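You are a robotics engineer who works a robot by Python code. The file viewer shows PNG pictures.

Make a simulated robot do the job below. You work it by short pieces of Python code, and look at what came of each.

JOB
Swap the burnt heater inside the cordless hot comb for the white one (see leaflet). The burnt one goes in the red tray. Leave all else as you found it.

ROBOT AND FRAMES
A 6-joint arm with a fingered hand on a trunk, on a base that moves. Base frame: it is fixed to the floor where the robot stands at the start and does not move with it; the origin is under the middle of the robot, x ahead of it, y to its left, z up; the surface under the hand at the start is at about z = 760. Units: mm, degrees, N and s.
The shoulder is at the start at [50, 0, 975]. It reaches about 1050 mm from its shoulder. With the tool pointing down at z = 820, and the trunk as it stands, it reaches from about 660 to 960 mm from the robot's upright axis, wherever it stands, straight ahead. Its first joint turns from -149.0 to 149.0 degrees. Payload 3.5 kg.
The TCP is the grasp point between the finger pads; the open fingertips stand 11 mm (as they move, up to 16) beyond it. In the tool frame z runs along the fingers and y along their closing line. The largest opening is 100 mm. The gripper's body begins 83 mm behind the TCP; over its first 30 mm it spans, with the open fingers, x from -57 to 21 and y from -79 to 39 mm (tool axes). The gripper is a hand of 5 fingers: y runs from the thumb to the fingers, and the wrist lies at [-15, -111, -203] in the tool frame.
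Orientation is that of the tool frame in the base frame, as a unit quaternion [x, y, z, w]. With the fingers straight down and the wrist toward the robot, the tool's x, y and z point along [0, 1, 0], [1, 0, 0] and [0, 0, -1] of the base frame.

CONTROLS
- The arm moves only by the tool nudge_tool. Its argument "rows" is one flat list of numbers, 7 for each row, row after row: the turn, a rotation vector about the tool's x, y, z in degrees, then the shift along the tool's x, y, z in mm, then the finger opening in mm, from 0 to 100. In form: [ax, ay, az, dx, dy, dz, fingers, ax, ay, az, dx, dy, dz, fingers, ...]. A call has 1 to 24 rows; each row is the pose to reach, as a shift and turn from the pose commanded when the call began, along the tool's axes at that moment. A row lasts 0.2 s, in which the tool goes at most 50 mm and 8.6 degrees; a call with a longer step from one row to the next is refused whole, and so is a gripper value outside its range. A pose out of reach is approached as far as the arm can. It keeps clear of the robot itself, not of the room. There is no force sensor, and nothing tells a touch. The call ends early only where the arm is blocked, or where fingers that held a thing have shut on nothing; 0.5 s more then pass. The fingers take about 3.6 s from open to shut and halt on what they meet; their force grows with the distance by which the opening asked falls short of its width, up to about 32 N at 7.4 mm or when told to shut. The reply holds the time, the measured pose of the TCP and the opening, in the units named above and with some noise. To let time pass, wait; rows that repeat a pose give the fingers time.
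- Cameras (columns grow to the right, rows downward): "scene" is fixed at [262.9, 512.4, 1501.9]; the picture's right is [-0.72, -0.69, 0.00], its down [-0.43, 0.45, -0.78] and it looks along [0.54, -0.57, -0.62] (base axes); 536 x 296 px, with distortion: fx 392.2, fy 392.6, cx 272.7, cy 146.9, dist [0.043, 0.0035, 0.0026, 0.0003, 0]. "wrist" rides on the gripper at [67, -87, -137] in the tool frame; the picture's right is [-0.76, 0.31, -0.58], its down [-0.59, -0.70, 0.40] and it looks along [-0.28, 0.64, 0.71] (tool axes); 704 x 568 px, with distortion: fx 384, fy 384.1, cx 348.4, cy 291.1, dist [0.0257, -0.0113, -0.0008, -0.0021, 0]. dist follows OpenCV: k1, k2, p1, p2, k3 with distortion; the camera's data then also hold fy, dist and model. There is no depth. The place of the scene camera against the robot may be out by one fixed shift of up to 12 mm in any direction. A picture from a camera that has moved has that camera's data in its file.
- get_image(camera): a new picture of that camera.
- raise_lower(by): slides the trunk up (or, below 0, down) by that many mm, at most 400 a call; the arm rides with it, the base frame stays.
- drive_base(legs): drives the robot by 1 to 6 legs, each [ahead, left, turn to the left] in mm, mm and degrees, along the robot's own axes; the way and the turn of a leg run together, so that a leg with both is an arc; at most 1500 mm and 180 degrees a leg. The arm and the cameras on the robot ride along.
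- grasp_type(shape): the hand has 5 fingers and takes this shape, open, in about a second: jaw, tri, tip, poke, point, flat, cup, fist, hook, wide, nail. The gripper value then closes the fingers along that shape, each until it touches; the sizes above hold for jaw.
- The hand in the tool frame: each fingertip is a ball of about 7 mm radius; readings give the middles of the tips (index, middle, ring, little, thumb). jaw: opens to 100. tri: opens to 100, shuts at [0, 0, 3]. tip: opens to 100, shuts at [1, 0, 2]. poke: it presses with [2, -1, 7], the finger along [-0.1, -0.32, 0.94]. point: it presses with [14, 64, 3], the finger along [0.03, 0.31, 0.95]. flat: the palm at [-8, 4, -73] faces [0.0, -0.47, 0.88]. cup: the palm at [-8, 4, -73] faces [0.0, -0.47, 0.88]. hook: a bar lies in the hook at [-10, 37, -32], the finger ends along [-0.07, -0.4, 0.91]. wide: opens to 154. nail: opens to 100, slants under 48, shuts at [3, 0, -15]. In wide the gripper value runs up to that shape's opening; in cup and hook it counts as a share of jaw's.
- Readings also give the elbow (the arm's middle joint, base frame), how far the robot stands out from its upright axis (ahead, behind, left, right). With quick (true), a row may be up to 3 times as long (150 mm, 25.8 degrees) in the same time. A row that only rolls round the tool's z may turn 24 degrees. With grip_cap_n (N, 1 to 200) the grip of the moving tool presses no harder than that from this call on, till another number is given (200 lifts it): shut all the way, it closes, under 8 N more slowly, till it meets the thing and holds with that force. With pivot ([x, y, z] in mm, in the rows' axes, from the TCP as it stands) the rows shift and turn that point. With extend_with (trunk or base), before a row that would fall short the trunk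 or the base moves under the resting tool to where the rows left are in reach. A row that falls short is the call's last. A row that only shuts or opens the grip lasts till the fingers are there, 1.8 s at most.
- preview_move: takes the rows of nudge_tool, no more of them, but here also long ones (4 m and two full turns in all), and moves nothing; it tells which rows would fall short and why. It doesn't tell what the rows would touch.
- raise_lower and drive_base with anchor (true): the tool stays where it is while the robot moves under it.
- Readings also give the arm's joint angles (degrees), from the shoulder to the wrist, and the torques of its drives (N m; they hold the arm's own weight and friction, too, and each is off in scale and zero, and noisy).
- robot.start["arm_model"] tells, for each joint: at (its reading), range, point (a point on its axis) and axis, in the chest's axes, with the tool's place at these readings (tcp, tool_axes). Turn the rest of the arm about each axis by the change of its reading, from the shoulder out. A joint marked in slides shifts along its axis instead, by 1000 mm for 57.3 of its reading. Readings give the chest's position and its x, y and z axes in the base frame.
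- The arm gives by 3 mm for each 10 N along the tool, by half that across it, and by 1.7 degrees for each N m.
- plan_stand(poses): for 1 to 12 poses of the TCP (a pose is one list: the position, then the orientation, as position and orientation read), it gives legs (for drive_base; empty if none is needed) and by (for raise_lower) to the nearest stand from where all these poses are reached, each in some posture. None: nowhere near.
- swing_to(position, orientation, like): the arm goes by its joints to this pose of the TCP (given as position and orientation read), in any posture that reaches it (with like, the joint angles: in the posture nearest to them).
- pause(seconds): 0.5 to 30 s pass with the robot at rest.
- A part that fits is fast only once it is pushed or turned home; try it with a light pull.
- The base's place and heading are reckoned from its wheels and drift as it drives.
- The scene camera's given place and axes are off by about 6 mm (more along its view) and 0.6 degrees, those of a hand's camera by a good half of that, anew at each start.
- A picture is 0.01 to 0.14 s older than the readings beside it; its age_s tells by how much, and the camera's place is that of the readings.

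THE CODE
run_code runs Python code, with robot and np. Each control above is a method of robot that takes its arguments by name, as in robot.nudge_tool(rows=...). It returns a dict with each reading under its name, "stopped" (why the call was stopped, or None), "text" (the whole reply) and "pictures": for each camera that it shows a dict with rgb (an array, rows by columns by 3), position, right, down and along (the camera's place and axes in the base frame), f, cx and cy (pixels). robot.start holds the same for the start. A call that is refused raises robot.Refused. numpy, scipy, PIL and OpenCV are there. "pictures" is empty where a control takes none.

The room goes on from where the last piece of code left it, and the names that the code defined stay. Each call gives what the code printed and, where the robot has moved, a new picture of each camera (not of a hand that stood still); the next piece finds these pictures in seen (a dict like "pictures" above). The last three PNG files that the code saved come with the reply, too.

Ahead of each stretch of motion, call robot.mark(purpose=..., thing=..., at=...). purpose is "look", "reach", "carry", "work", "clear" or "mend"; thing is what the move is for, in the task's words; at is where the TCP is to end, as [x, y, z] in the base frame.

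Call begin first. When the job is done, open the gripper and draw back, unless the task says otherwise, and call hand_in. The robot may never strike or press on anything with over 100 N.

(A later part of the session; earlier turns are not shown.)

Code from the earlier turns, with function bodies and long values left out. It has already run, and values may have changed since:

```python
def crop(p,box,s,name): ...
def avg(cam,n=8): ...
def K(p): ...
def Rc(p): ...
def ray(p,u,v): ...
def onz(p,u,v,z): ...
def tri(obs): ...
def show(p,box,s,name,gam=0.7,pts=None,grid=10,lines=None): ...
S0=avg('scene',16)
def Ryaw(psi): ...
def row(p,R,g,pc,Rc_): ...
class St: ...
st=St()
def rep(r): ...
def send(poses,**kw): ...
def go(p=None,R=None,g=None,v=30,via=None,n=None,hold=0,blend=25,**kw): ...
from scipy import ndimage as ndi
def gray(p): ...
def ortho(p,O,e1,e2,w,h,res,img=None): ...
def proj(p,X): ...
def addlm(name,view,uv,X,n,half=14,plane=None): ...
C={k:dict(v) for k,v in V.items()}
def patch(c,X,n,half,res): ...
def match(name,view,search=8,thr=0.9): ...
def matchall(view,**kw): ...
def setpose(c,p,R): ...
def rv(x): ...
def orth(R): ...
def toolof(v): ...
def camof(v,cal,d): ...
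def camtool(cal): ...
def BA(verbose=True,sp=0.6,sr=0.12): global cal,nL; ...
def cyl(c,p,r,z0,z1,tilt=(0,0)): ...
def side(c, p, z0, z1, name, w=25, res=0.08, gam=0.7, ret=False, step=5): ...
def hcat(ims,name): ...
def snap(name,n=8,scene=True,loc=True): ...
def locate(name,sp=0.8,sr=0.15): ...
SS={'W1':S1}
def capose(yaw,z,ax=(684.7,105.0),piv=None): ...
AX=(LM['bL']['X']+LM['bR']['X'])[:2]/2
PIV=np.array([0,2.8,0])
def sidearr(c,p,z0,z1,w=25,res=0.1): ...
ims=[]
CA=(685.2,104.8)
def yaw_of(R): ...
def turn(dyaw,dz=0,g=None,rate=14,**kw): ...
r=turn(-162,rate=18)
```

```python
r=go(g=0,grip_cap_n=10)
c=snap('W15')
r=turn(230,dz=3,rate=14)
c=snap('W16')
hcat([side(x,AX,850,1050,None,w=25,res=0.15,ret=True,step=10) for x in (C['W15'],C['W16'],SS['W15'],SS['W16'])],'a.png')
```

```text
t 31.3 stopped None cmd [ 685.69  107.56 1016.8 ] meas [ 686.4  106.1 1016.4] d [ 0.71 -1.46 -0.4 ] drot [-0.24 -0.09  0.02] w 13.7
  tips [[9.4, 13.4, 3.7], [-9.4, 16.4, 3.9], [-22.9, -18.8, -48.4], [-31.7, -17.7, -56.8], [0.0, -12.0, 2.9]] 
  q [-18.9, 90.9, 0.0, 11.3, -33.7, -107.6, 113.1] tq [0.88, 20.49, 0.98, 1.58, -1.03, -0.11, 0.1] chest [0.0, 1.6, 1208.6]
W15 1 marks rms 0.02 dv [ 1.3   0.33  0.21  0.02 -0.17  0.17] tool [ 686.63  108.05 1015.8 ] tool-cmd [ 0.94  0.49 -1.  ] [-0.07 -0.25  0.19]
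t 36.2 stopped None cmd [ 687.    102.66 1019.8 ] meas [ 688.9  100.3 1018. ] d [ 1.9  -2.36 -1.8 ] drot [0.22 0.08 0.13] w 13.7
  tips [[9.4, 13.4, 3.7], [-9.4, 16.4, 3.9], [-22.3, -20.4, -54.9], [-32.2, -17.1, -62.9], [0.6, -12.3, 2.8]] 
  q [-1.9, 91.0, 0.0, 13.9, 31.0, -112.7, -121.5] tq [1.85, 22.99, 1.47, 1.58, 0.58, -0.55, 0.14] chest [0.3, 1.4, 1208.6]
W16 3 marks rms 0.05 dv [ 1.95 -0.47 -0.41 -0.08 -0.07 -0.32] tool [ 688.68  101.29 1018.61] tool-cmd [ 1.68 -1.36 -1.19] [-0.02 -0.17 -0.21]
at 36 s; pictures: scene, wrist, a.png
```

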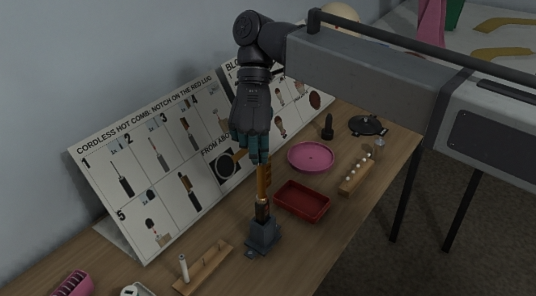

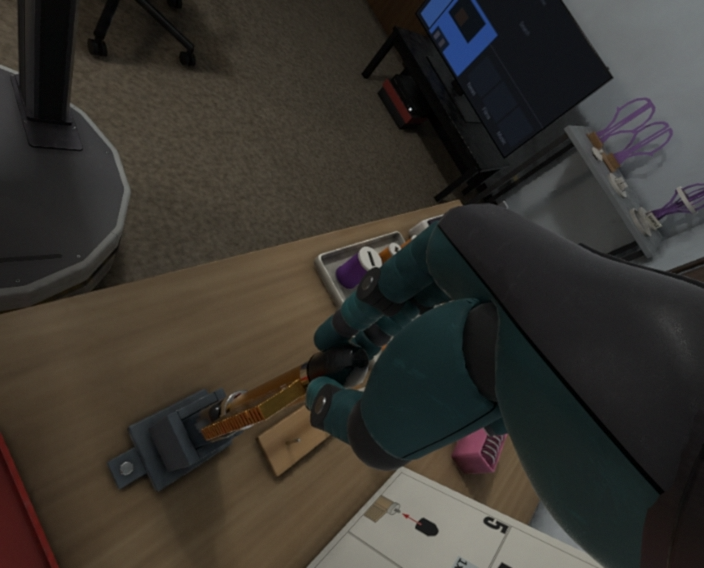

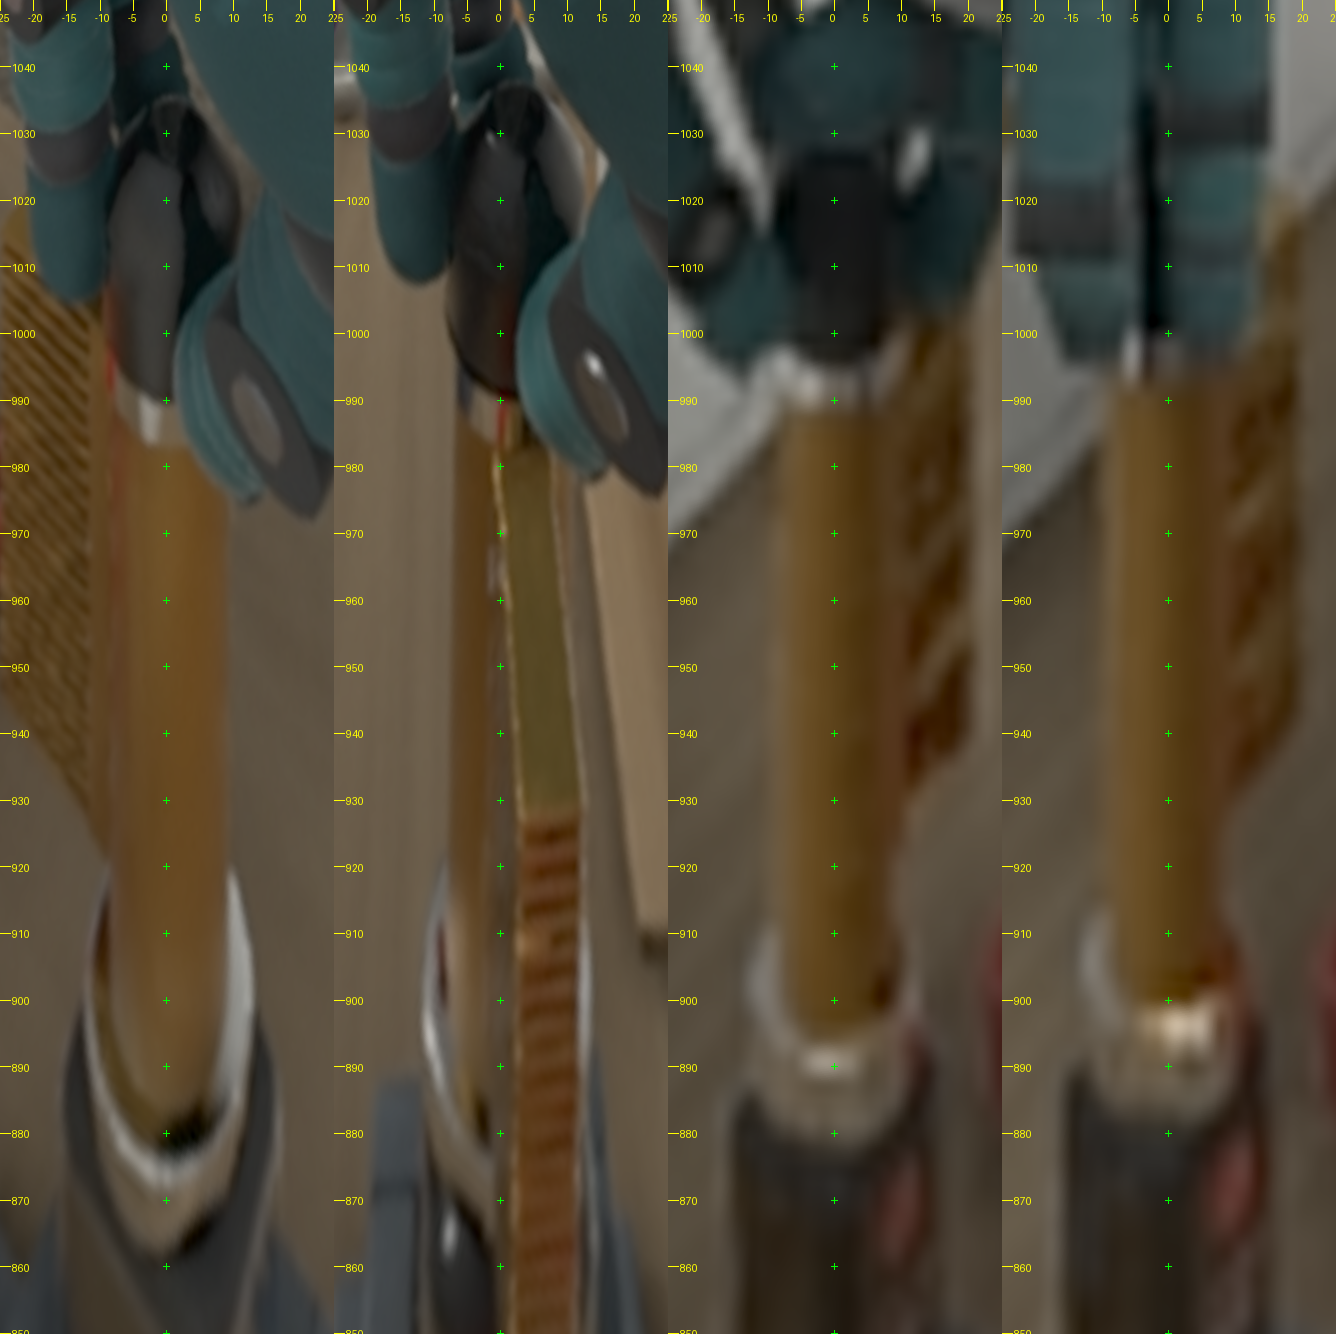

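```python
CA=(684.4,104.9)
r=send([(*capose(130,1017.5,ax=CA),0),(*capose(130,1017.5,ax=CA),32)])
r=turn(-230,rate=20)
c=snap('W17')
r=go(g=0,grip_cap_n=10)
c=snap('W18')
r=turn(230,dz=3,rate=14)
c=snap('W19')
hcat([side(x,AX,850,1050,None,w=20,res=0.15,ret=True,step=10) for x in (C['W14'],C['W17'],C['W19'],SS['W18'],SS['W19'])],'a.png')
```

```text
t 38.0 stopped None cmd [ 686.2   102.76 1017.5 ] meas [ 687.5  102.7 1017.4] d [ 1.3  -0.06 -0.1 ] drot [0.11 0.04 0.13] w 32.5
  tips [[8.9, 23.4, 3.6], [-9.3, 22.8, 3.1], [-23.2, -17.3, -43.2], [-33.0, -16.6, -51.1], [-0.8, -24.2, 3.1]] 
  q [-2.0, 90.9, 0.0, 13.8, 31.0, -112.5, -121.4] tq [2.12, 21.42, 1.09, 1.53, 0.34, -0.3, 0.05] chest [0.1, 1.3, 1208.6]
t 41.4 stopped None cmd [ 684.89  107.66 1017.5 ] meas [ 685.5  107.4 1016.6] d [ 0.61 -0.26 -0.9 ] drot [-0.15 -0.45 -0.21] w 32.5
  tips [[8.9, 23.4, 3.6], [-9.3, 22.8, 3.1], [-23.7, -16.7, -41.0], [-33.1, -15.3, -49.4], [-0.8, -24.2, 3.1]] 
  q [-18.9, 91.0, 0.0, 11.2, -33.8, -107.5, 113.6] tq [1.75, 20.41, 1.0, 0.69, -0.97, -0.12, 0.03] chest [0.1, 1.7, 1208.6]
W17 2 marks rms 0.03 dv [ 0.99  1.32  0.73  0.08 -0.21  0.23] tool [ 685.    108.4  1017.79] tool-cmd [0.11 0.74 0.29] [ 0.01 -0.66  0.08]
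t 43.1 stopped None cmd [ 684.89  107.66 1017.5 ] meas [ 685.3  107.2 1016.5] d [ 0.41 -0.46 -1.  ] drot [-0.25 -0.21  0.13] w 15.6
  tips [[7.9, 14.1, 4.9], [-9.1, 14.8, 2.7], [-22.6, -17.5, -46.6], [-31.7, -18.6, -56.9], [-0.4, -13.9, 2.2]] 
  q [-18.9, 90.9, 0.0, 11.2, -33.8, -107.6, 113.2] tq [0.82, 20.22, 1.44, 0.91, -0.99, -0.12, 0.11] chest [0.0, 1.7, 1208.6]
W18 2 marks rms 0.02 dv [ 1.35  1.84 -0.27  0.22 -0.15  0.18] tool [ 685.05  108.08 1017.78] tool-cmd [0.16 0.43 0.28] [-0.02 -0.34  0.2 ]
t 47.9 stopped None cmd [ 686.2   102.76 1020.5 ] meas [ 686.9  103.4 1018.2] d [ 0.7   0.64 -2.3 ] drot [-0.32 -0.12  0.24] w 14.8
  tips [[8.6, 13.3, 2.9], [-9.7, 14.5, 3.5], [-22.8, -20.0, -54.6], [-31.9, -17.5, -63.2], [-0.1, -13.2, 3.1]] 
  q [-2.2, 91.1, 0.0, 13.8, 30.7, -112.6, -121.4] tq [0.86, 24.33, 1.44, 1.0, 0.5, -0.61, 0.14] chest [-0.8, 0.5, 1208.7]
W19 3 marks rms 0.02 dv [ 0.73 -0.21  0.28  0.   -0.11 -0.1 ] tool [ 688.1   103.28 1018.31] tool-cmd [ 1.9   0.53 -2.19] [-0.29 -0.23  0.07]
at 48 s; pictures: scene, wrist, a.png
```

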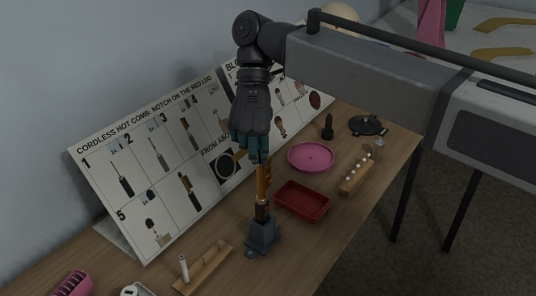

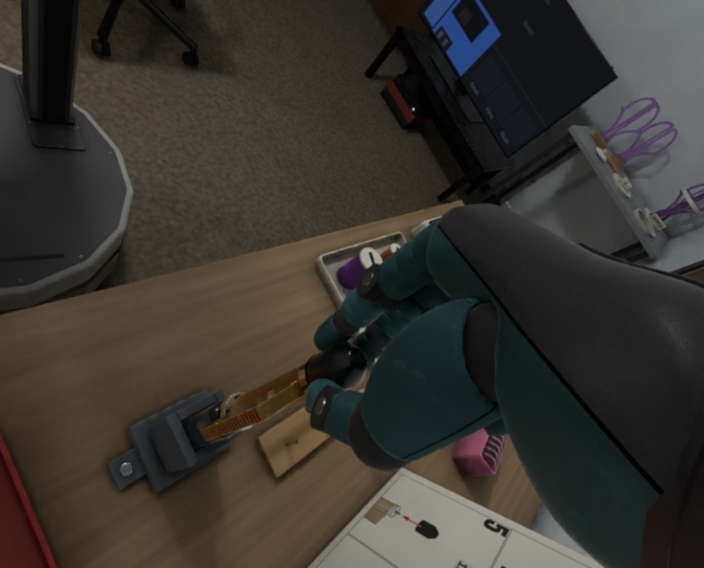

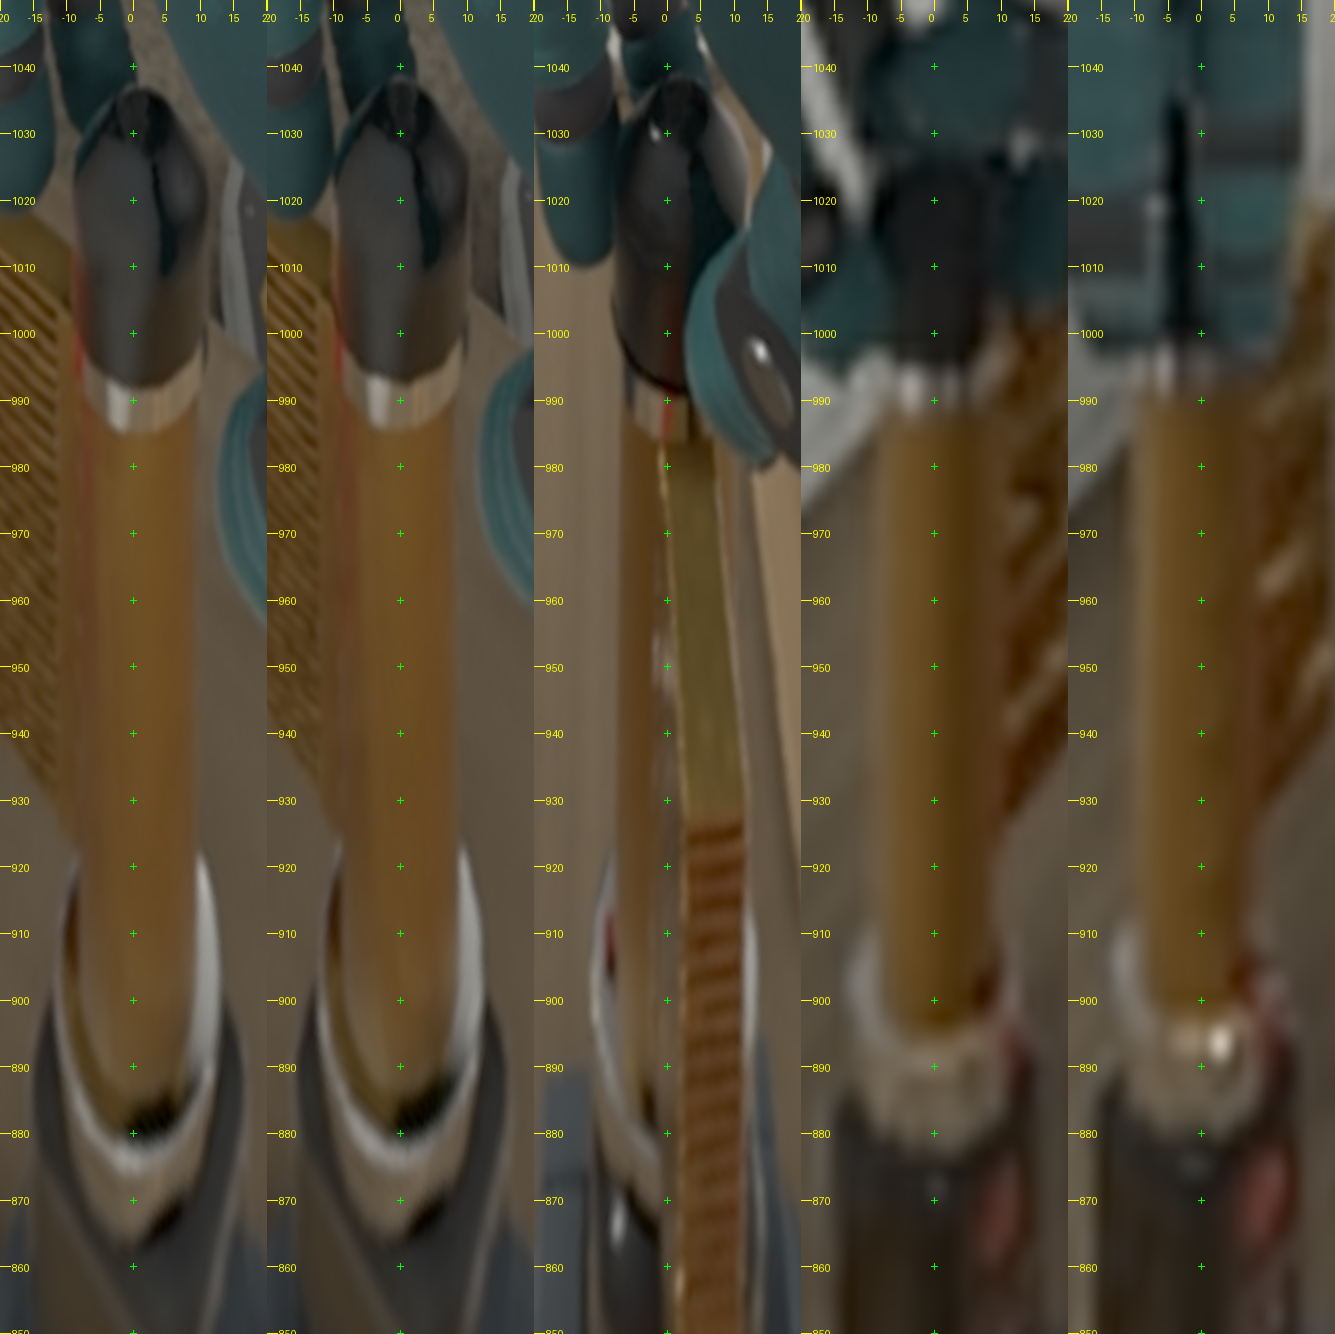

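```python
CA=(684.2,104.7)
r=send([(*capose(130,1018,ax=CA),0),(*capose(130,1018,ax=CA),32)])
r=turn(-230,rate=20)
c=snap('W20')
r=go(g=0,grip_cap_n=10)
c=snap('W21')
r=turn(230,dz=4,rate=14)
c=snap('W22')
hcat([side(x,AX,850,1050,None,w=20,res=0.15,ret=True,step=10) for x in (C['W17'],C['W20'],C['W22'],SS['W21'],SS['W22'])],'a.png')
hcat([side(C[v],AX,975,1015,None,w=13,res=0.08,ret=True,step=2,gam=0.5) for v in ('W14','W17','W20','W16','W19','W22')],'b.png')
```

```text
t 49.8 stopped None cmd [ 686.    102.56 1018.  ] meas [ 685.9  101.4 1017.5] d [-0.1  -1.16 -0.5 ] drot [-0.25  0.03  0.13] w 32.9
  tips [[9.0, 22.7, 3.3], [-9.4, 23.2, 5.0], [-23.0, -17.4, -41.2], [-33.5, -16.2, -51.3], [-0.4, -24.1, 2.5]] 
  q [-2.2, 91.0, 0.0, 13.8, 30.7, -112.6, -121.3] tq [1.39, 21.55, 1.43, 1.14, 0.36, -0.36, 0.11] chest [-1.1, 0.4, 1208.7]
t 53.2 stopped None cmd [ 684.69  107.46 1018.  ] meas [ 686.6  107.4 1017. ] d [ 1.91 -0.06 -1.  ] drot [-0.12 -0.1   0.02] w 32.9
  tips [[9.0, 22.7, 3.3], [-9.4, 23.2, 5.0], [-23.1, -16.0, -41.5], [-33.6, -16.1, -48.2], [-0.4, -24.1, 2.5]] 
  q [-18.9, 91.0, 0.0, 11.3, -33.6, -107.7, 113.3] tq [1.14, 20.28, 1.37, 0.57, -0.97, -0.16, 0.05] chest [-1.1, 0.8, 1208.7]
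W20 2 marks rms 0.03 dv [ 1.21  1.68  0.64  0.11 -0.26  0.2 ] tool [ 685.76  109.05 1017.76] tool-cmd [ 1.07  1.59 -0.24] [ 0.12 -0.31  0.13]
t 54.9 stopped None cmd [ 684.69  107.46 1018.  ] meas [ 686.3  107.4 1017.3] d [ 1.61 -0.06 -0.7 ] drot [-0.11  0.01  0.02] w 16.1
  tips [[8.3, 15.6, 4.1], [-8.9, 16.2, 3.8], [-23.2, -17.9, -45.7], [-31.5, -17.1, -53.8], [0.0, -12.7, 2.0]] 
  q [-18.9, 91.0, 0.0, 11.3, -33.7, -107.8, 113.2] tq [1.38, 20.25, 1.26, 0.99, -1.04, -0.06, 0.09] chest [-1.3, 0.8, 1208.7]
W21 2 marks rms 0.03 dv [ 1.09  1.59  0.48  0.12 -0.24  0.15] tool [ 685.3   109.   1017.95] tool-cmd [ 0.61  1.55 -0.05] [ 0.04 -0.26  0.11]
t 59.8 stopped None cmd [ 686.    102.56 1022.  ] meas [ 687.4  103.3 1021.3] d [ 1.4   0.74 -0.7 ] drot [ 0.    0.   -0.01] w 13.4
  tips [[8.3, 14.0, 4.0], [-9.2, 14.6, 4.4], [-23.8, -20.3, -55.6], [-31.8, -18.3, -63.2], [-0.1, -14.1, 3.6]] 
  q [-2.1, 91.2, 0.0, 13.8, 31.0, -112.7, -121.3] tq [1.52, 23.45, 1.23, 1.34, 0.45, -0.53, 0.22] chest [-0.9, 0.5, 1208.7]
W22 3 marks rms 0.06 dv [ 1.22 -0.21 -0.46 -0.07 -0.05 -0.16] tool [ 687.95  102.58 1021.14] tool-cmd [ 1.95  0.02 -0.86] [-0.12 -0.19 -0.16]
at 60 s; pictures: scene, wrist, a.png, b.png
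```

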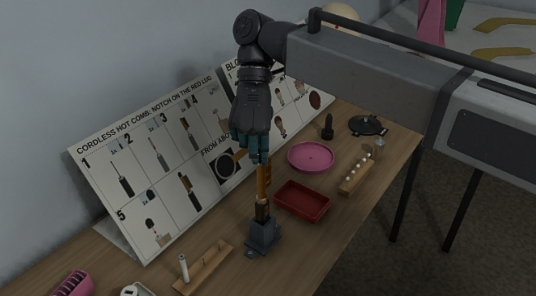

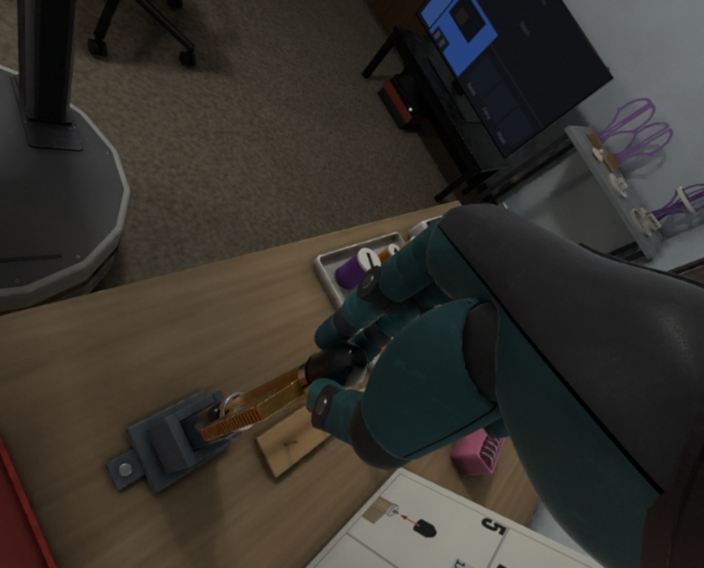

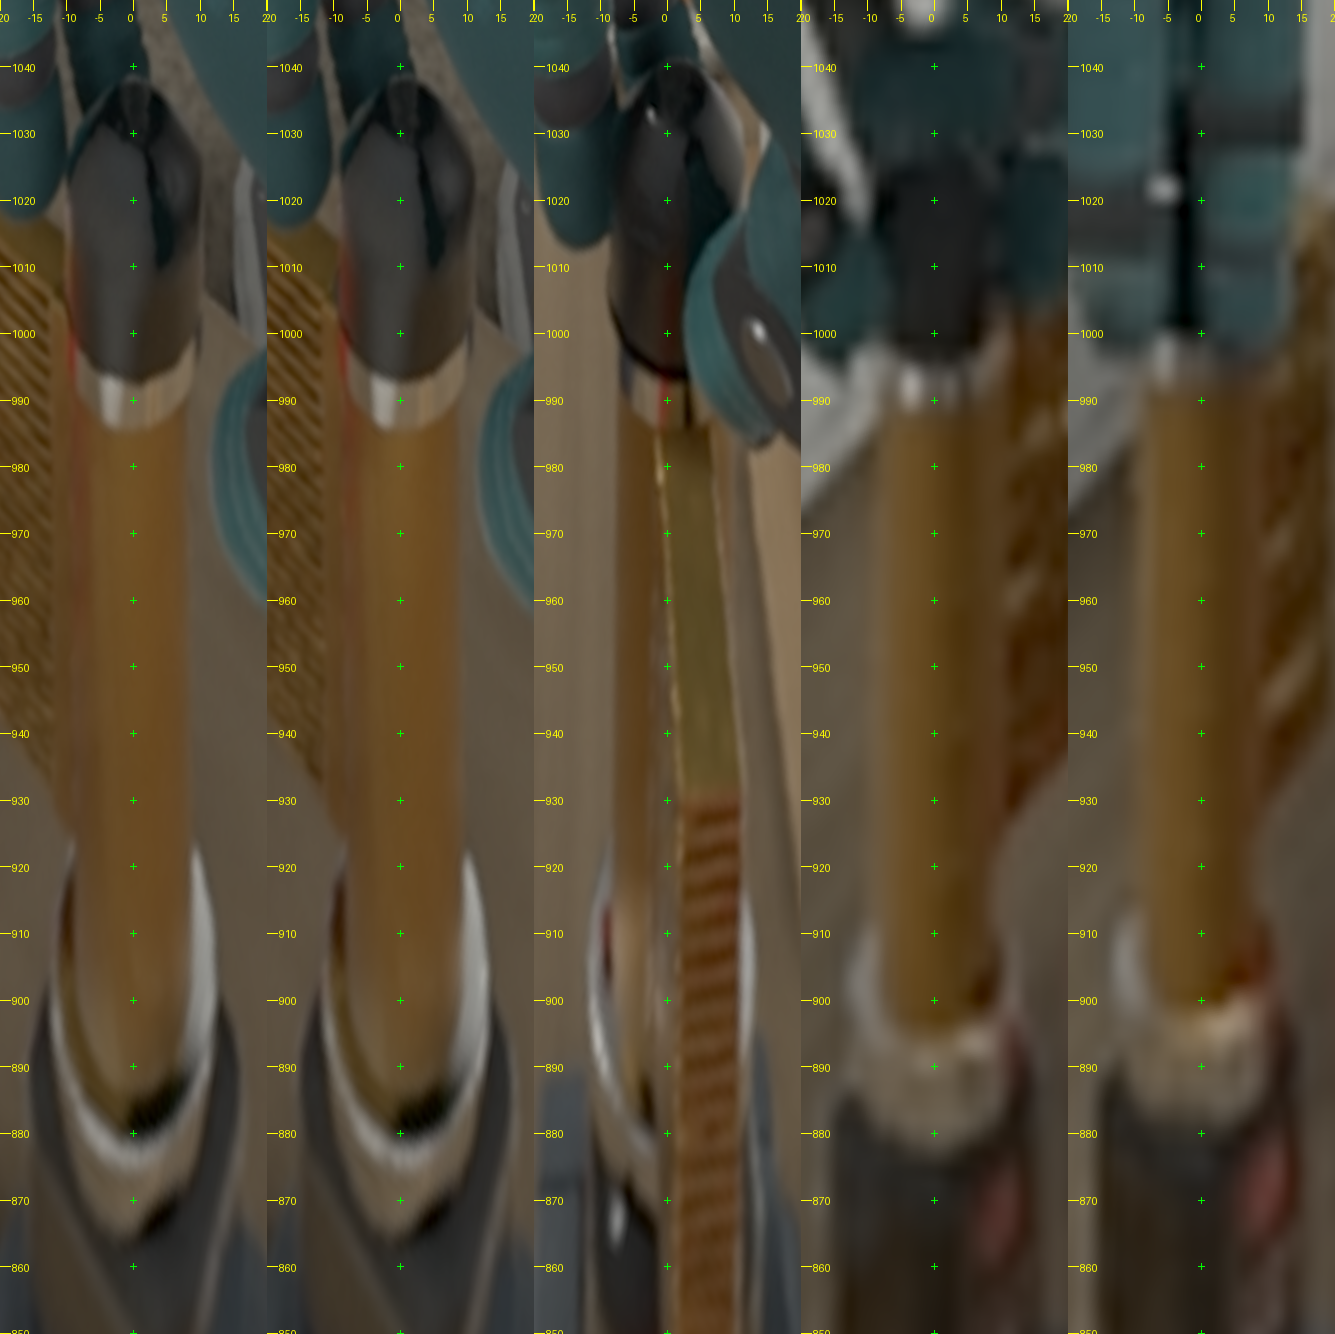

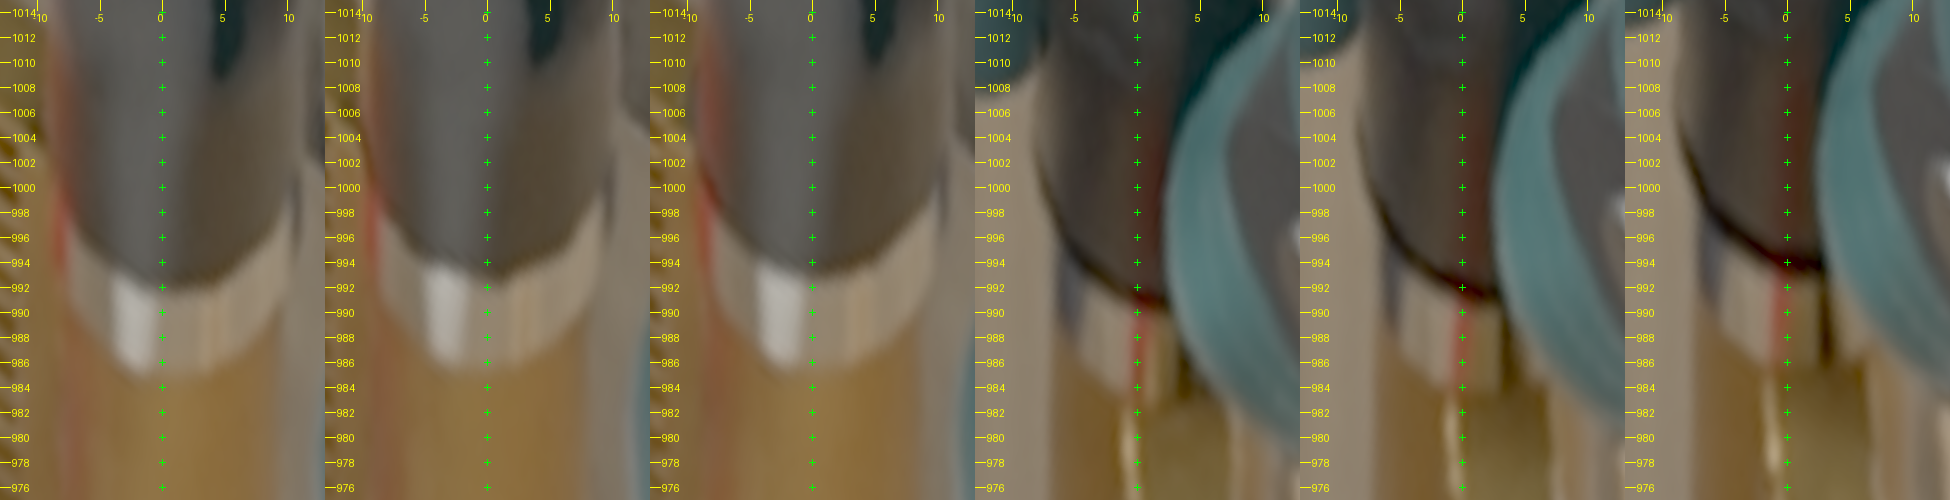

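```python
import matplotlib; matplotlib.use('Agg'); import matplotlib.pyplot as plt
fig,axs=plt.subplots(3,2,figsize=(16,11))
for j,vs in enumerate([(('W14',1.2),('W17',0.2),('W20',0.8)),(('W16',2.0),('W19',1.8),('W22',1.3))]):
  for v,x0 in vs:
    A=sidearr(C[v],AX,860,1050,w=10,res=0.05); z=1050-0.05*np.arange(len(A))
    lo,hi=((-1,4) if j==0 else (-5,-3))
    a=A[:,int((10+x0+lo)/.05):int((10+x0+hi)/.05)].mean(1)
    g=ndi.gaussian_filter1d(a[:,2],8,order=1)
    def cen(g,z0,z1):
        m=(z>z0)&(z<z1); i=(g*m).argmax(); w=np.clip(g-0.5*g[i],0,None)*(np.abs(np.arange(len(g))-i)<30); return (w*z).sum()/w.sum()
    wb=cen(-g,980,990); wt=cen(g,989,998)
    b=A[:,int((10+x0-1.5)/.05):int((10+x0+1.5)/.05)].mean(1)
    print(v,wb,wt,wt-wb)
    axs[0,j].plot(z-wb,a[:,2],label=v); axs[0,j].set_xlim(-4,14)
    axs[1,j].plot(z-wb,b.mean(1),label=v); axs[1,j].set_xlim(38,58)
    axs[2,j].plot(z-wb,b.mean(1),label=v); axs[2,j].set_xlim(-125,-95)
for a in axs.ravel(): a.legend(); a.grid()
plt.savefig('a.png',dpi=90); plt.close()
```

```text
Traceback (most recent call last):
  File "code28", line 2, in <module>
    import matplotlib; matplotlib.use('Agg'); import matplotlib.pyplot as plt
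    ^^^^^^^^^^^^^^^^^
ModuleNotFoundError: No module named 'matplotlib'
at 60 s; pictures: none, as the robot has not moved
```

```python
ims=[]
for j,vs in enumerate([(('W14',1.2),('W17',0.2),('W20',0.8)),(('W16',2.0),('W19',1.8),('W22',1.3))]):
  for v,x0 in vs:
    A=sidearr(C[v],AX,860,1050,w=10,res=0.05); z=1050-0.05*np.arange(len(A))
    lo,hi=((-1,4) if j==0 else (-6,-3))
    a=A[:,int((10+x0+lo)/.05):int((10+x0+hi)/.05)].mean(1)
    g=ndi.gaussian_filter1d(a[:,2],8,order=1)
    def cen(g,z0,z1):
        m=(z>z0)&(z<z1); i=(g*m).argmax(); w=np.clip(g-0.5*g[i],0,None)*(np.abs(np.arange(len(g))-i)<30); return (w*z).sum()/w.sum()
    wb=cen(-g,980,990); wt=cen(g,989,998)
    print(v,wb,wt,wt-wb)
    ims.append(side(C[v],AX,wb-4,wb+60,None,w=11,res=0.07,ret=True,step=2,gam=0.45))
hcat(ims,'a.png')
```

```text
W14 985.4508376790941 991.7406281916287 6.289790512534637
W17 986.0241244113417 992.7015277851938 6.67740337385203
W20 986.015905899765 992.924493164864 6.908587265098959
W16 984.4120925644944 991.264360121028 6.852267556533548
W19 984.8548301182841 992.0232135196546 7.168383401370534
W22 986.8611681292826 994.035729471813 7.17456134253041
at 60 s; pictures: a.png
```

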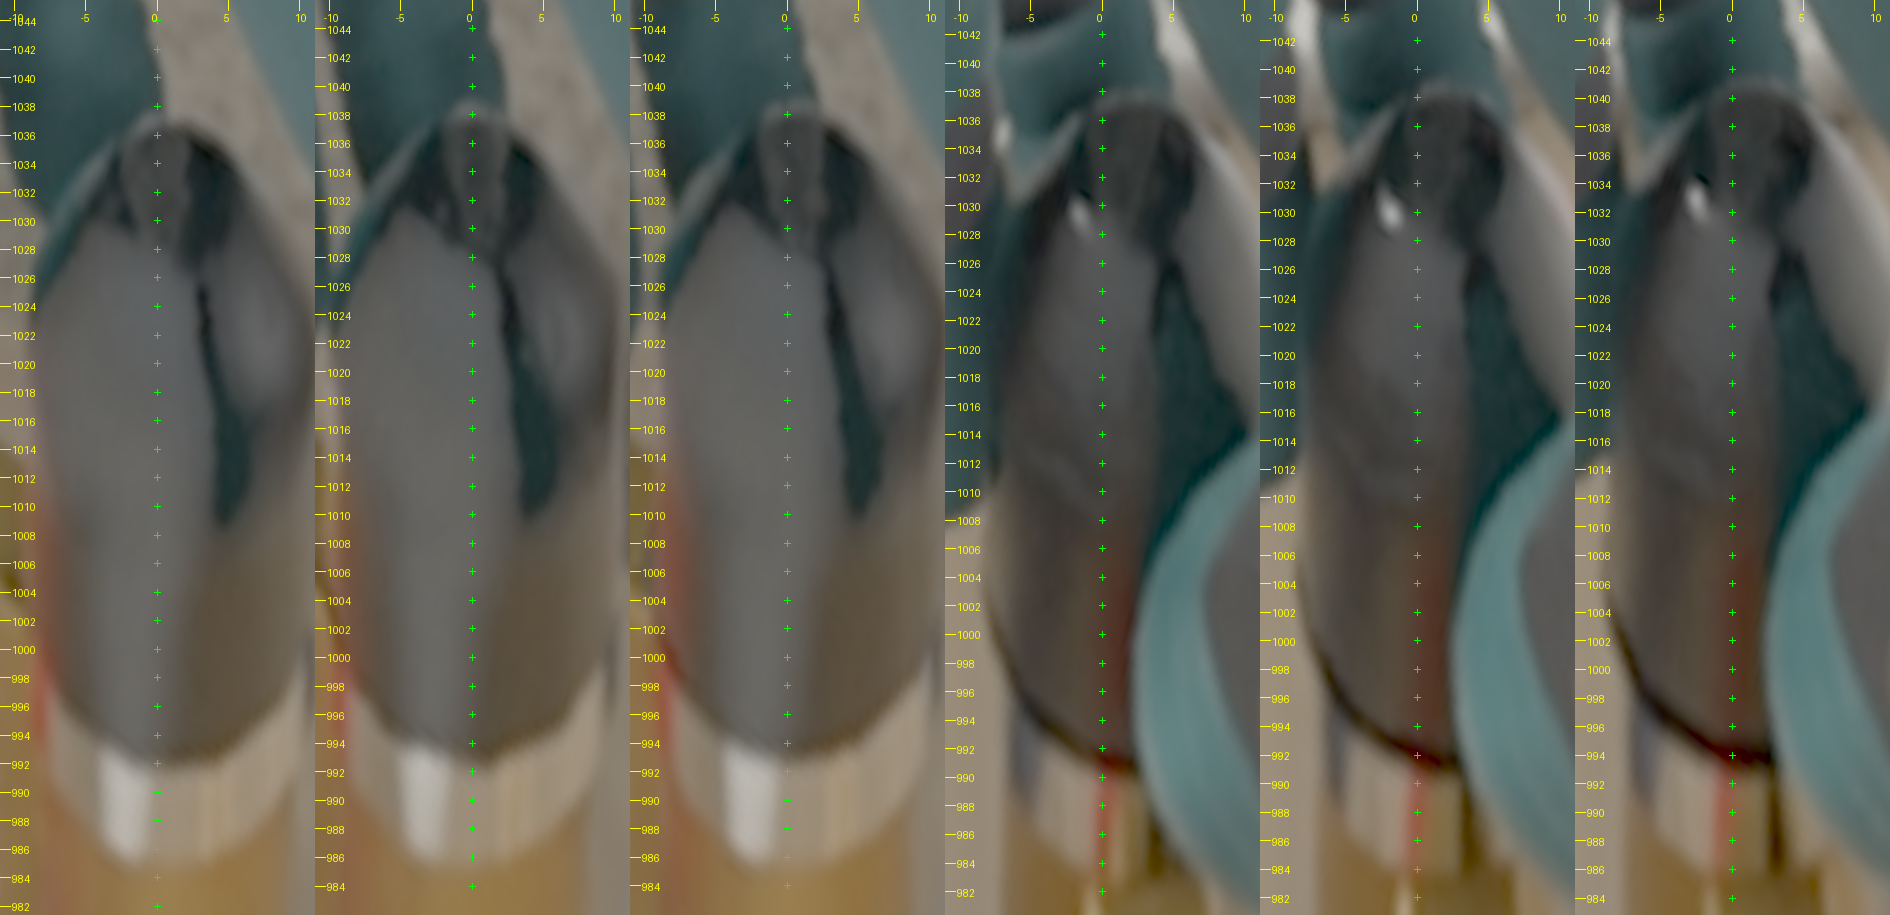

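```python
def stroke(k,z):
    r=send([(*capose(130,z,ax=CA),0),(*capose(130,z,ax=CA),32)])
    r=turn(-230,rate=20)
    snap('U%da'%k)
    r=go(g=0,grip_cap_n=10)
    r=turn(230,dz=4,rate=14)
    snap('U%db'%k)
    hcat([side(x,AX,850,1050,None,w=20,res=0.15,ret=True,step=10) for x in (C['W14'],C['U%da'%k],C['W22'],C['U%db'%k],SS['U%da'%k],SS['U%db'%k])],'a.png')
CA=(683.9,104.4)
stroke(4,1018.3)
```

```text
t 61.6 stopped None cmd [ 685.7   102.26 1018.3 ] meas [ 685.5  102.2 1018.5] d [-0.2  -0.06  0.2 ] drot [-0.15  0.07 -0.01] w 29.9
  tips [[8.7, 22.6, 3.6], [-9.4, 22.5, 4.3], [-23.0, -18.8, -42.8], [-33.0, -16.5, -51.2], [0.1, -23.7, 3.4]] 
  q [-2.1, 91.0, 0.0, 13.8, 30.9, -112.6, -121.3] tq [1.73, 21.28, 1.31, 0.74, 0.28, -0.27, 0.15] chest [-1.1, 0.4, 1208.7]
t 65.0 stopped None cmd [ 684.39  107.16 1018.3 ] meas [ 685.2  106.1 1017.4] d [ 0.81 -1.06 -0.9 ] drot [-0.26 -0.32 -0.1 ] w 29.9
  tips [[8.7, 22.6, 3.6], [-9.4, 22.5, 4.3], [-22.6, -16.4, -40.9], [-32.5, -16.1, -49.0], [0.1, -23.7, 3.4]] 
  q [-19.0, 91.1, 0.0, 11.2, -33.8, -107.7, 113.5] tq [1.13, 19.26, 1.28, 1.17, -1.05, -0.2, 0.03] chest [-1.2, 0.8, 1208.7]
U4a 2 marks rms 0.03 dv [ 1.18  1.3   0.66  0.08 -0.27  0.17] tool [ 684.83  108.62 1019.21] tool-cmd [0.44 1.46 0.91] [-0.08 -0.6   0.05]
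t 66.5 stopped None cmd [ 684.39  107.16 1018.3 ] meas [ 685.1  105.9 1017. ] d [ 0.71 -1.26 -1.3 ] drot [-0.24 -0.09  0.13] w 11.7
  tips [[8.9, 12.1, 3.7], [-9.0, 12.8, 4.2], [-22.8, -19.7, -47.5], [-30.9, -17.1, -55.8], [0.6, -14.9, 3.3]] 
  q [-19.0, 91.0, 0.0, 11.3, -33.9, -107.8, 113.2] tq [0.97, 20.11, 0.99, 1.8, -1.02, -0.06, 0.16] chest [-1.2, 0.8, 1208.7]
t 71.3 stopped None cmd [ 685.7   102.26 1022.3 ] meas [ 684.9  101.4 1021.1] d [-0.8  -0.86 -1.2 ] drot [-0.11 -0.04 -0.01] w 14.3
  tips [[8.9, 12.1, 3.7], [-9.0, 12.8, 4.2], [-22.2, -18.6, -55.3], [-31.7, -17.4, -62.9], [-0.1, -15.0, 2.0]] 
  q [-2.0, 91.2, 0.0, 13.8, 30.9, -112.8, -121.3] tq [1.46, 23.18, 1.12, 0.9, 0.49, -0.53, 0.1] chest [-0.8, 0.6, 1208.7]
U4b 3 marks rms 0.03 dv [ 1.33 -0.78  0.08 -0.07 -0.12 -0.26] tool [ 687.22  102.81 1020.86] tool-cmd [ 1.52  0.55 -1.44] [-0.29 -0.16 -0.3 ]
at 71 s; pictures: scene, wrist, a.png
```

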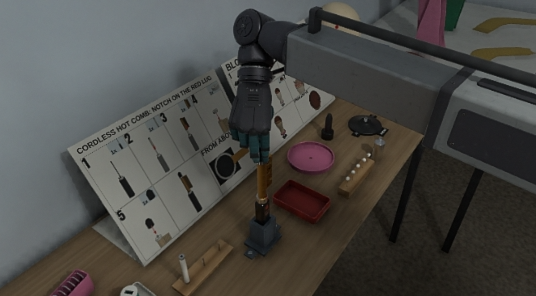

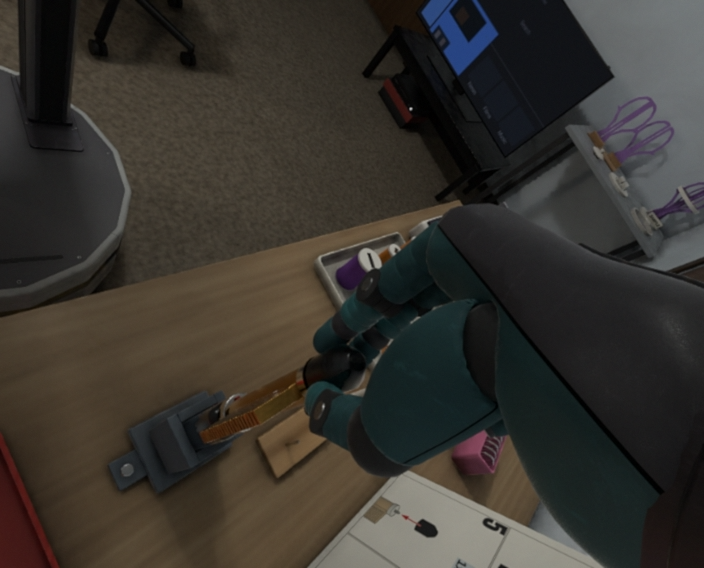

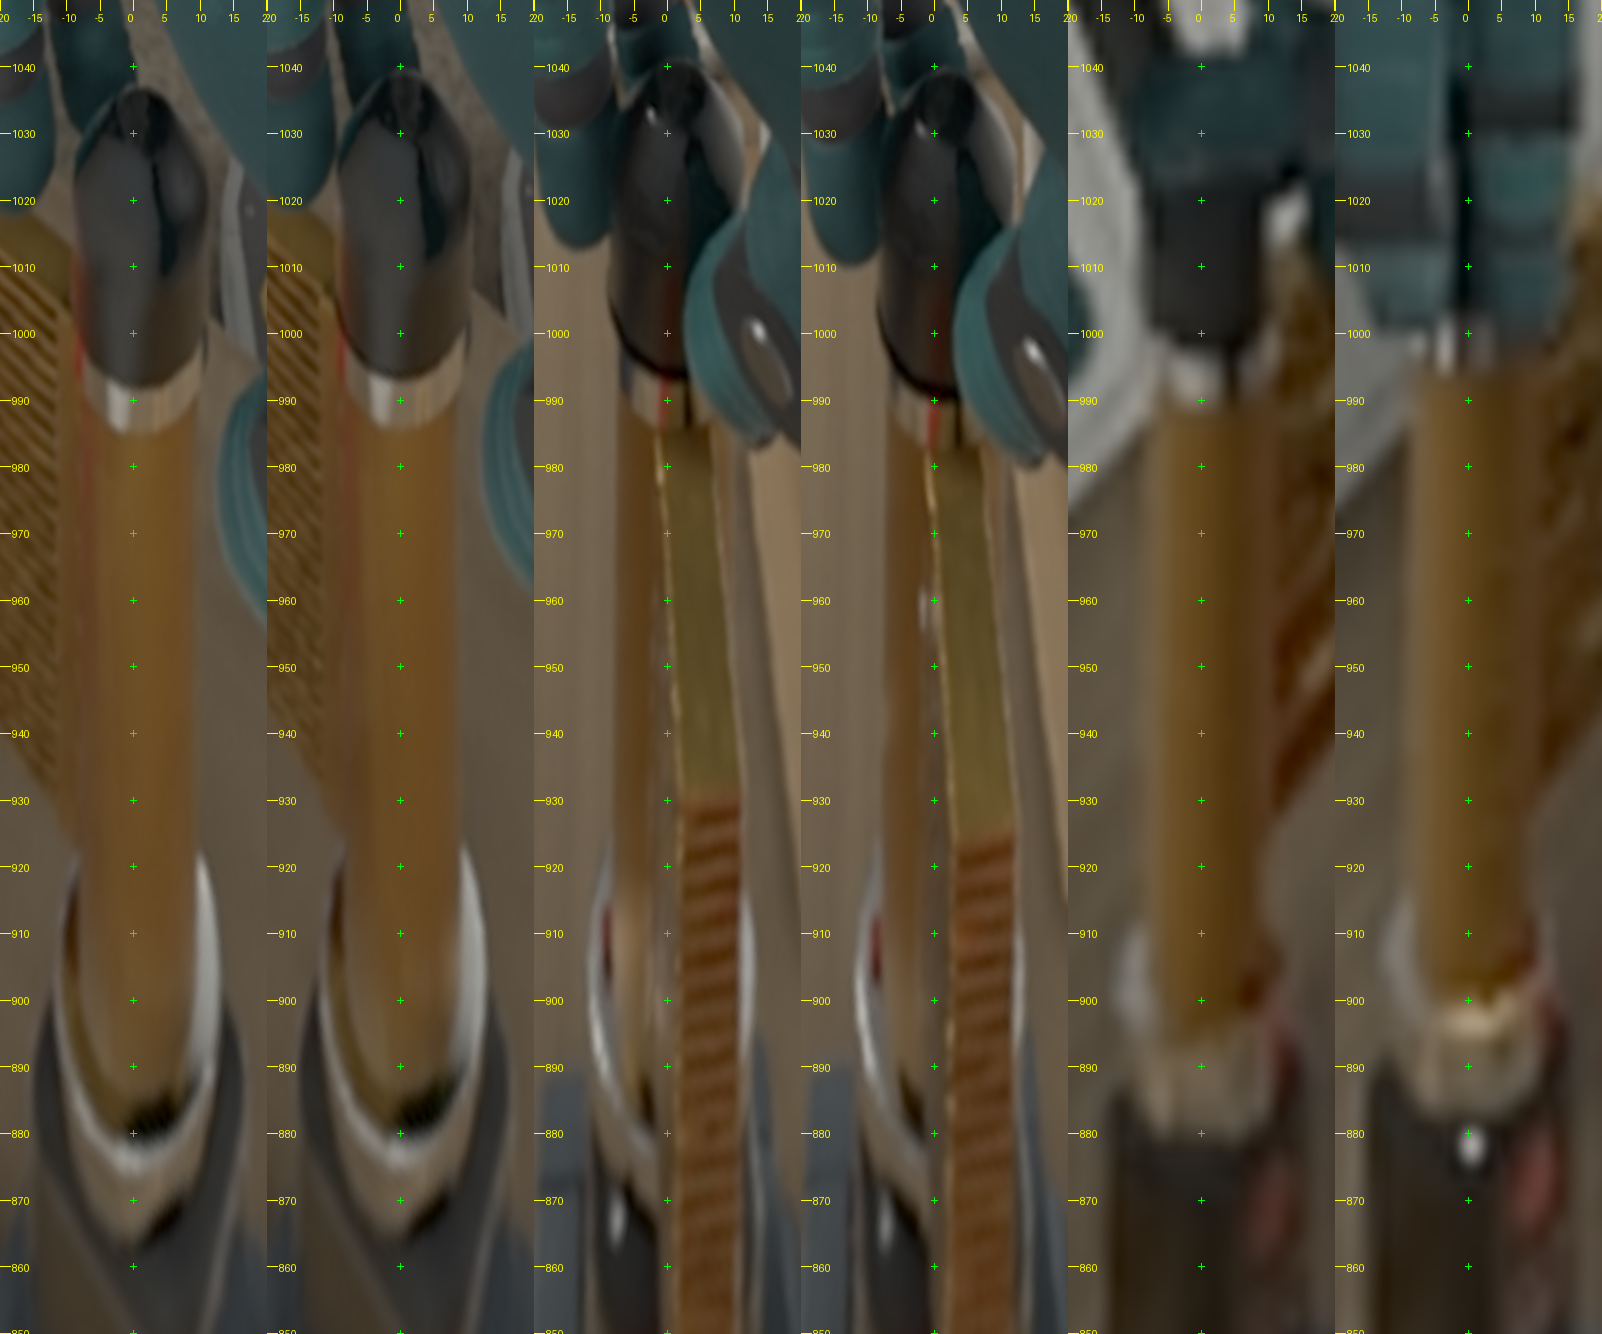

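```python
stroke(5,1018.7)
def capgap(vs):
    ims=[]
    for v in vs:
        A=sidearr(C[v],AX,860,1050,w=10,res=0.05); z=1050-0.05*np.arange(len(A))
        a=A[:,200:300].mean(1); g=ndi.gaussian_filter1d(a[:,2],8,order=1)
        def cen(g,z0,z1):
            m=(z>z0)&(z<z1); i=(g*m).argmax(); w=np.clip(g-0.5*g[i],0,None)*(np.abs(np.arange(len(g))-i)<30); return (w*z).sum()/w.sum()
        wb=cen(-g,980,990); wt=cen(g,989,1002); print(v,round(wb,2),round(wt-wb,2))
        ims.append(side(C[v],AX,wb-4,wb+62,None,w=11,res=0.08,ret=True,step=2,gam=0.45))
    hcat(ims,'b.png')
capgap(['W14','W17','W20','U4a','U5a'])
```

```text
t 73.2 stopped None cmd [ 685.7   102.26 1018.7 ] meas [ 687.5  101.3 1017.9] d [ 1.8  -0.96 -0.8 ] drot [-0.22 -0.08 -0.12] w 34.9
  tips [[9.0, 22.4, 2.8], [-9.0, 23.9, 4.3], [-23.3, -16.7, -40.6], [-32.4, -16.1, -50.3], [0.6, -24.3, 2.5]] 
  q [-2.1, 91.1, 0.0, 13.8, 30.8, -112.6, -121.2] tq [1.5, 20.64, 1.09, 1.03, 0.29, -0.32, 0.18] chest [-1.1, 0.4, 1208.7]
t 76.8 stopped None cmd [ 684.39  107.16 1018.7 ] meas [ 685.2  107.7 1019.8] d [0.81 0.54 1.1 ] drot [ 0.11 -0.01  0.13] w 34.9
  tips [[9.0, 22.4, 2.8], [-9.0, 23.9, 4.3], [-23.3, -16.7, -40.6], [-32.8, -15.5, -49.8], [0.6, -24.3, 2.5]] 
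  q [-18.8, 91.1, 0.0, 11.2, -33.5, -107.7, 112.9] tq [1.02, 19.72, 1.53, 1.22, -1.19, -0.04, 0.07] chest [-1.3, 0.8, 1208.7]
U5a 2 marks rms 0.03 dv [ 0.43  1.34  0.48  0.11 -0.11  0.11] tool [ 685.45  107.65 1019.31] tool-cmd [1.06 0.5  0.61] [ 0.27 -0.15  0.35]
t 78.9 stopped None cmd [ 684.39  107.16 1018.7 ] meas [ 685.   107.5 1019.5] d [0.61 0.34 0.8 ] drot [ 0.11 -0.01  0.13] w 15.8
  tips [[8.8, 14.2, 3.4], [-9.0, 14.0, 2.8], [-22.9, -18.2, -46.1], [-31.4, -18.2, -55.0], [-0.2, -15.7, 2.8]] 
  q [-18.8, 91.1, 0.0, 11.2, -33.6, -107.6, 112.9] tq [1.37, 20.36, 1.34, 1.6, -1.05, -0.05, 0.12] chest [-1.3, 0.8, 1208.7]
t 83.8 stopped None cmd [ 685.7   102.26 1022.7 ] meas [ 687.4  102.7 1020.7] d [ 1.7   0.44 -2.  ] drot [0.11 0.04 0.13] w 13.9
  tips [[8.1, 13.0, 3.5], [-9.4, 12.6, 2.9], [-22.6, -19.7, -54.5], [-32.2, -17.2, -63.8], [-0.6, -13.3, 3.3]] 
  q [-2.0, 91.2, 0.0, 13.8, 31.0, -112.9, -121.3] tq [1.24, 23.8, 0.98, 1.97, 0.53, -0.51, 0.18] chest [-0.9, 0.5, 1208.7]
U5b 3 marks rms 0.06 dv [ 0.55  0.47 -0.08  0.07 -0.01 -0.05] tool [ 688.47  101.38 1021.56] tool-cmd [ 2.77 -0.88 -1.14] [-0.02  0.03  0.04]
W14 985.42 6.3
W17 986.28 6.66
W20 986.06 6.9
U4a 986.36 6.88
U5a 985.68 6.92
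at 84 s; pictures: scene, wrist, a.png, b.png
```

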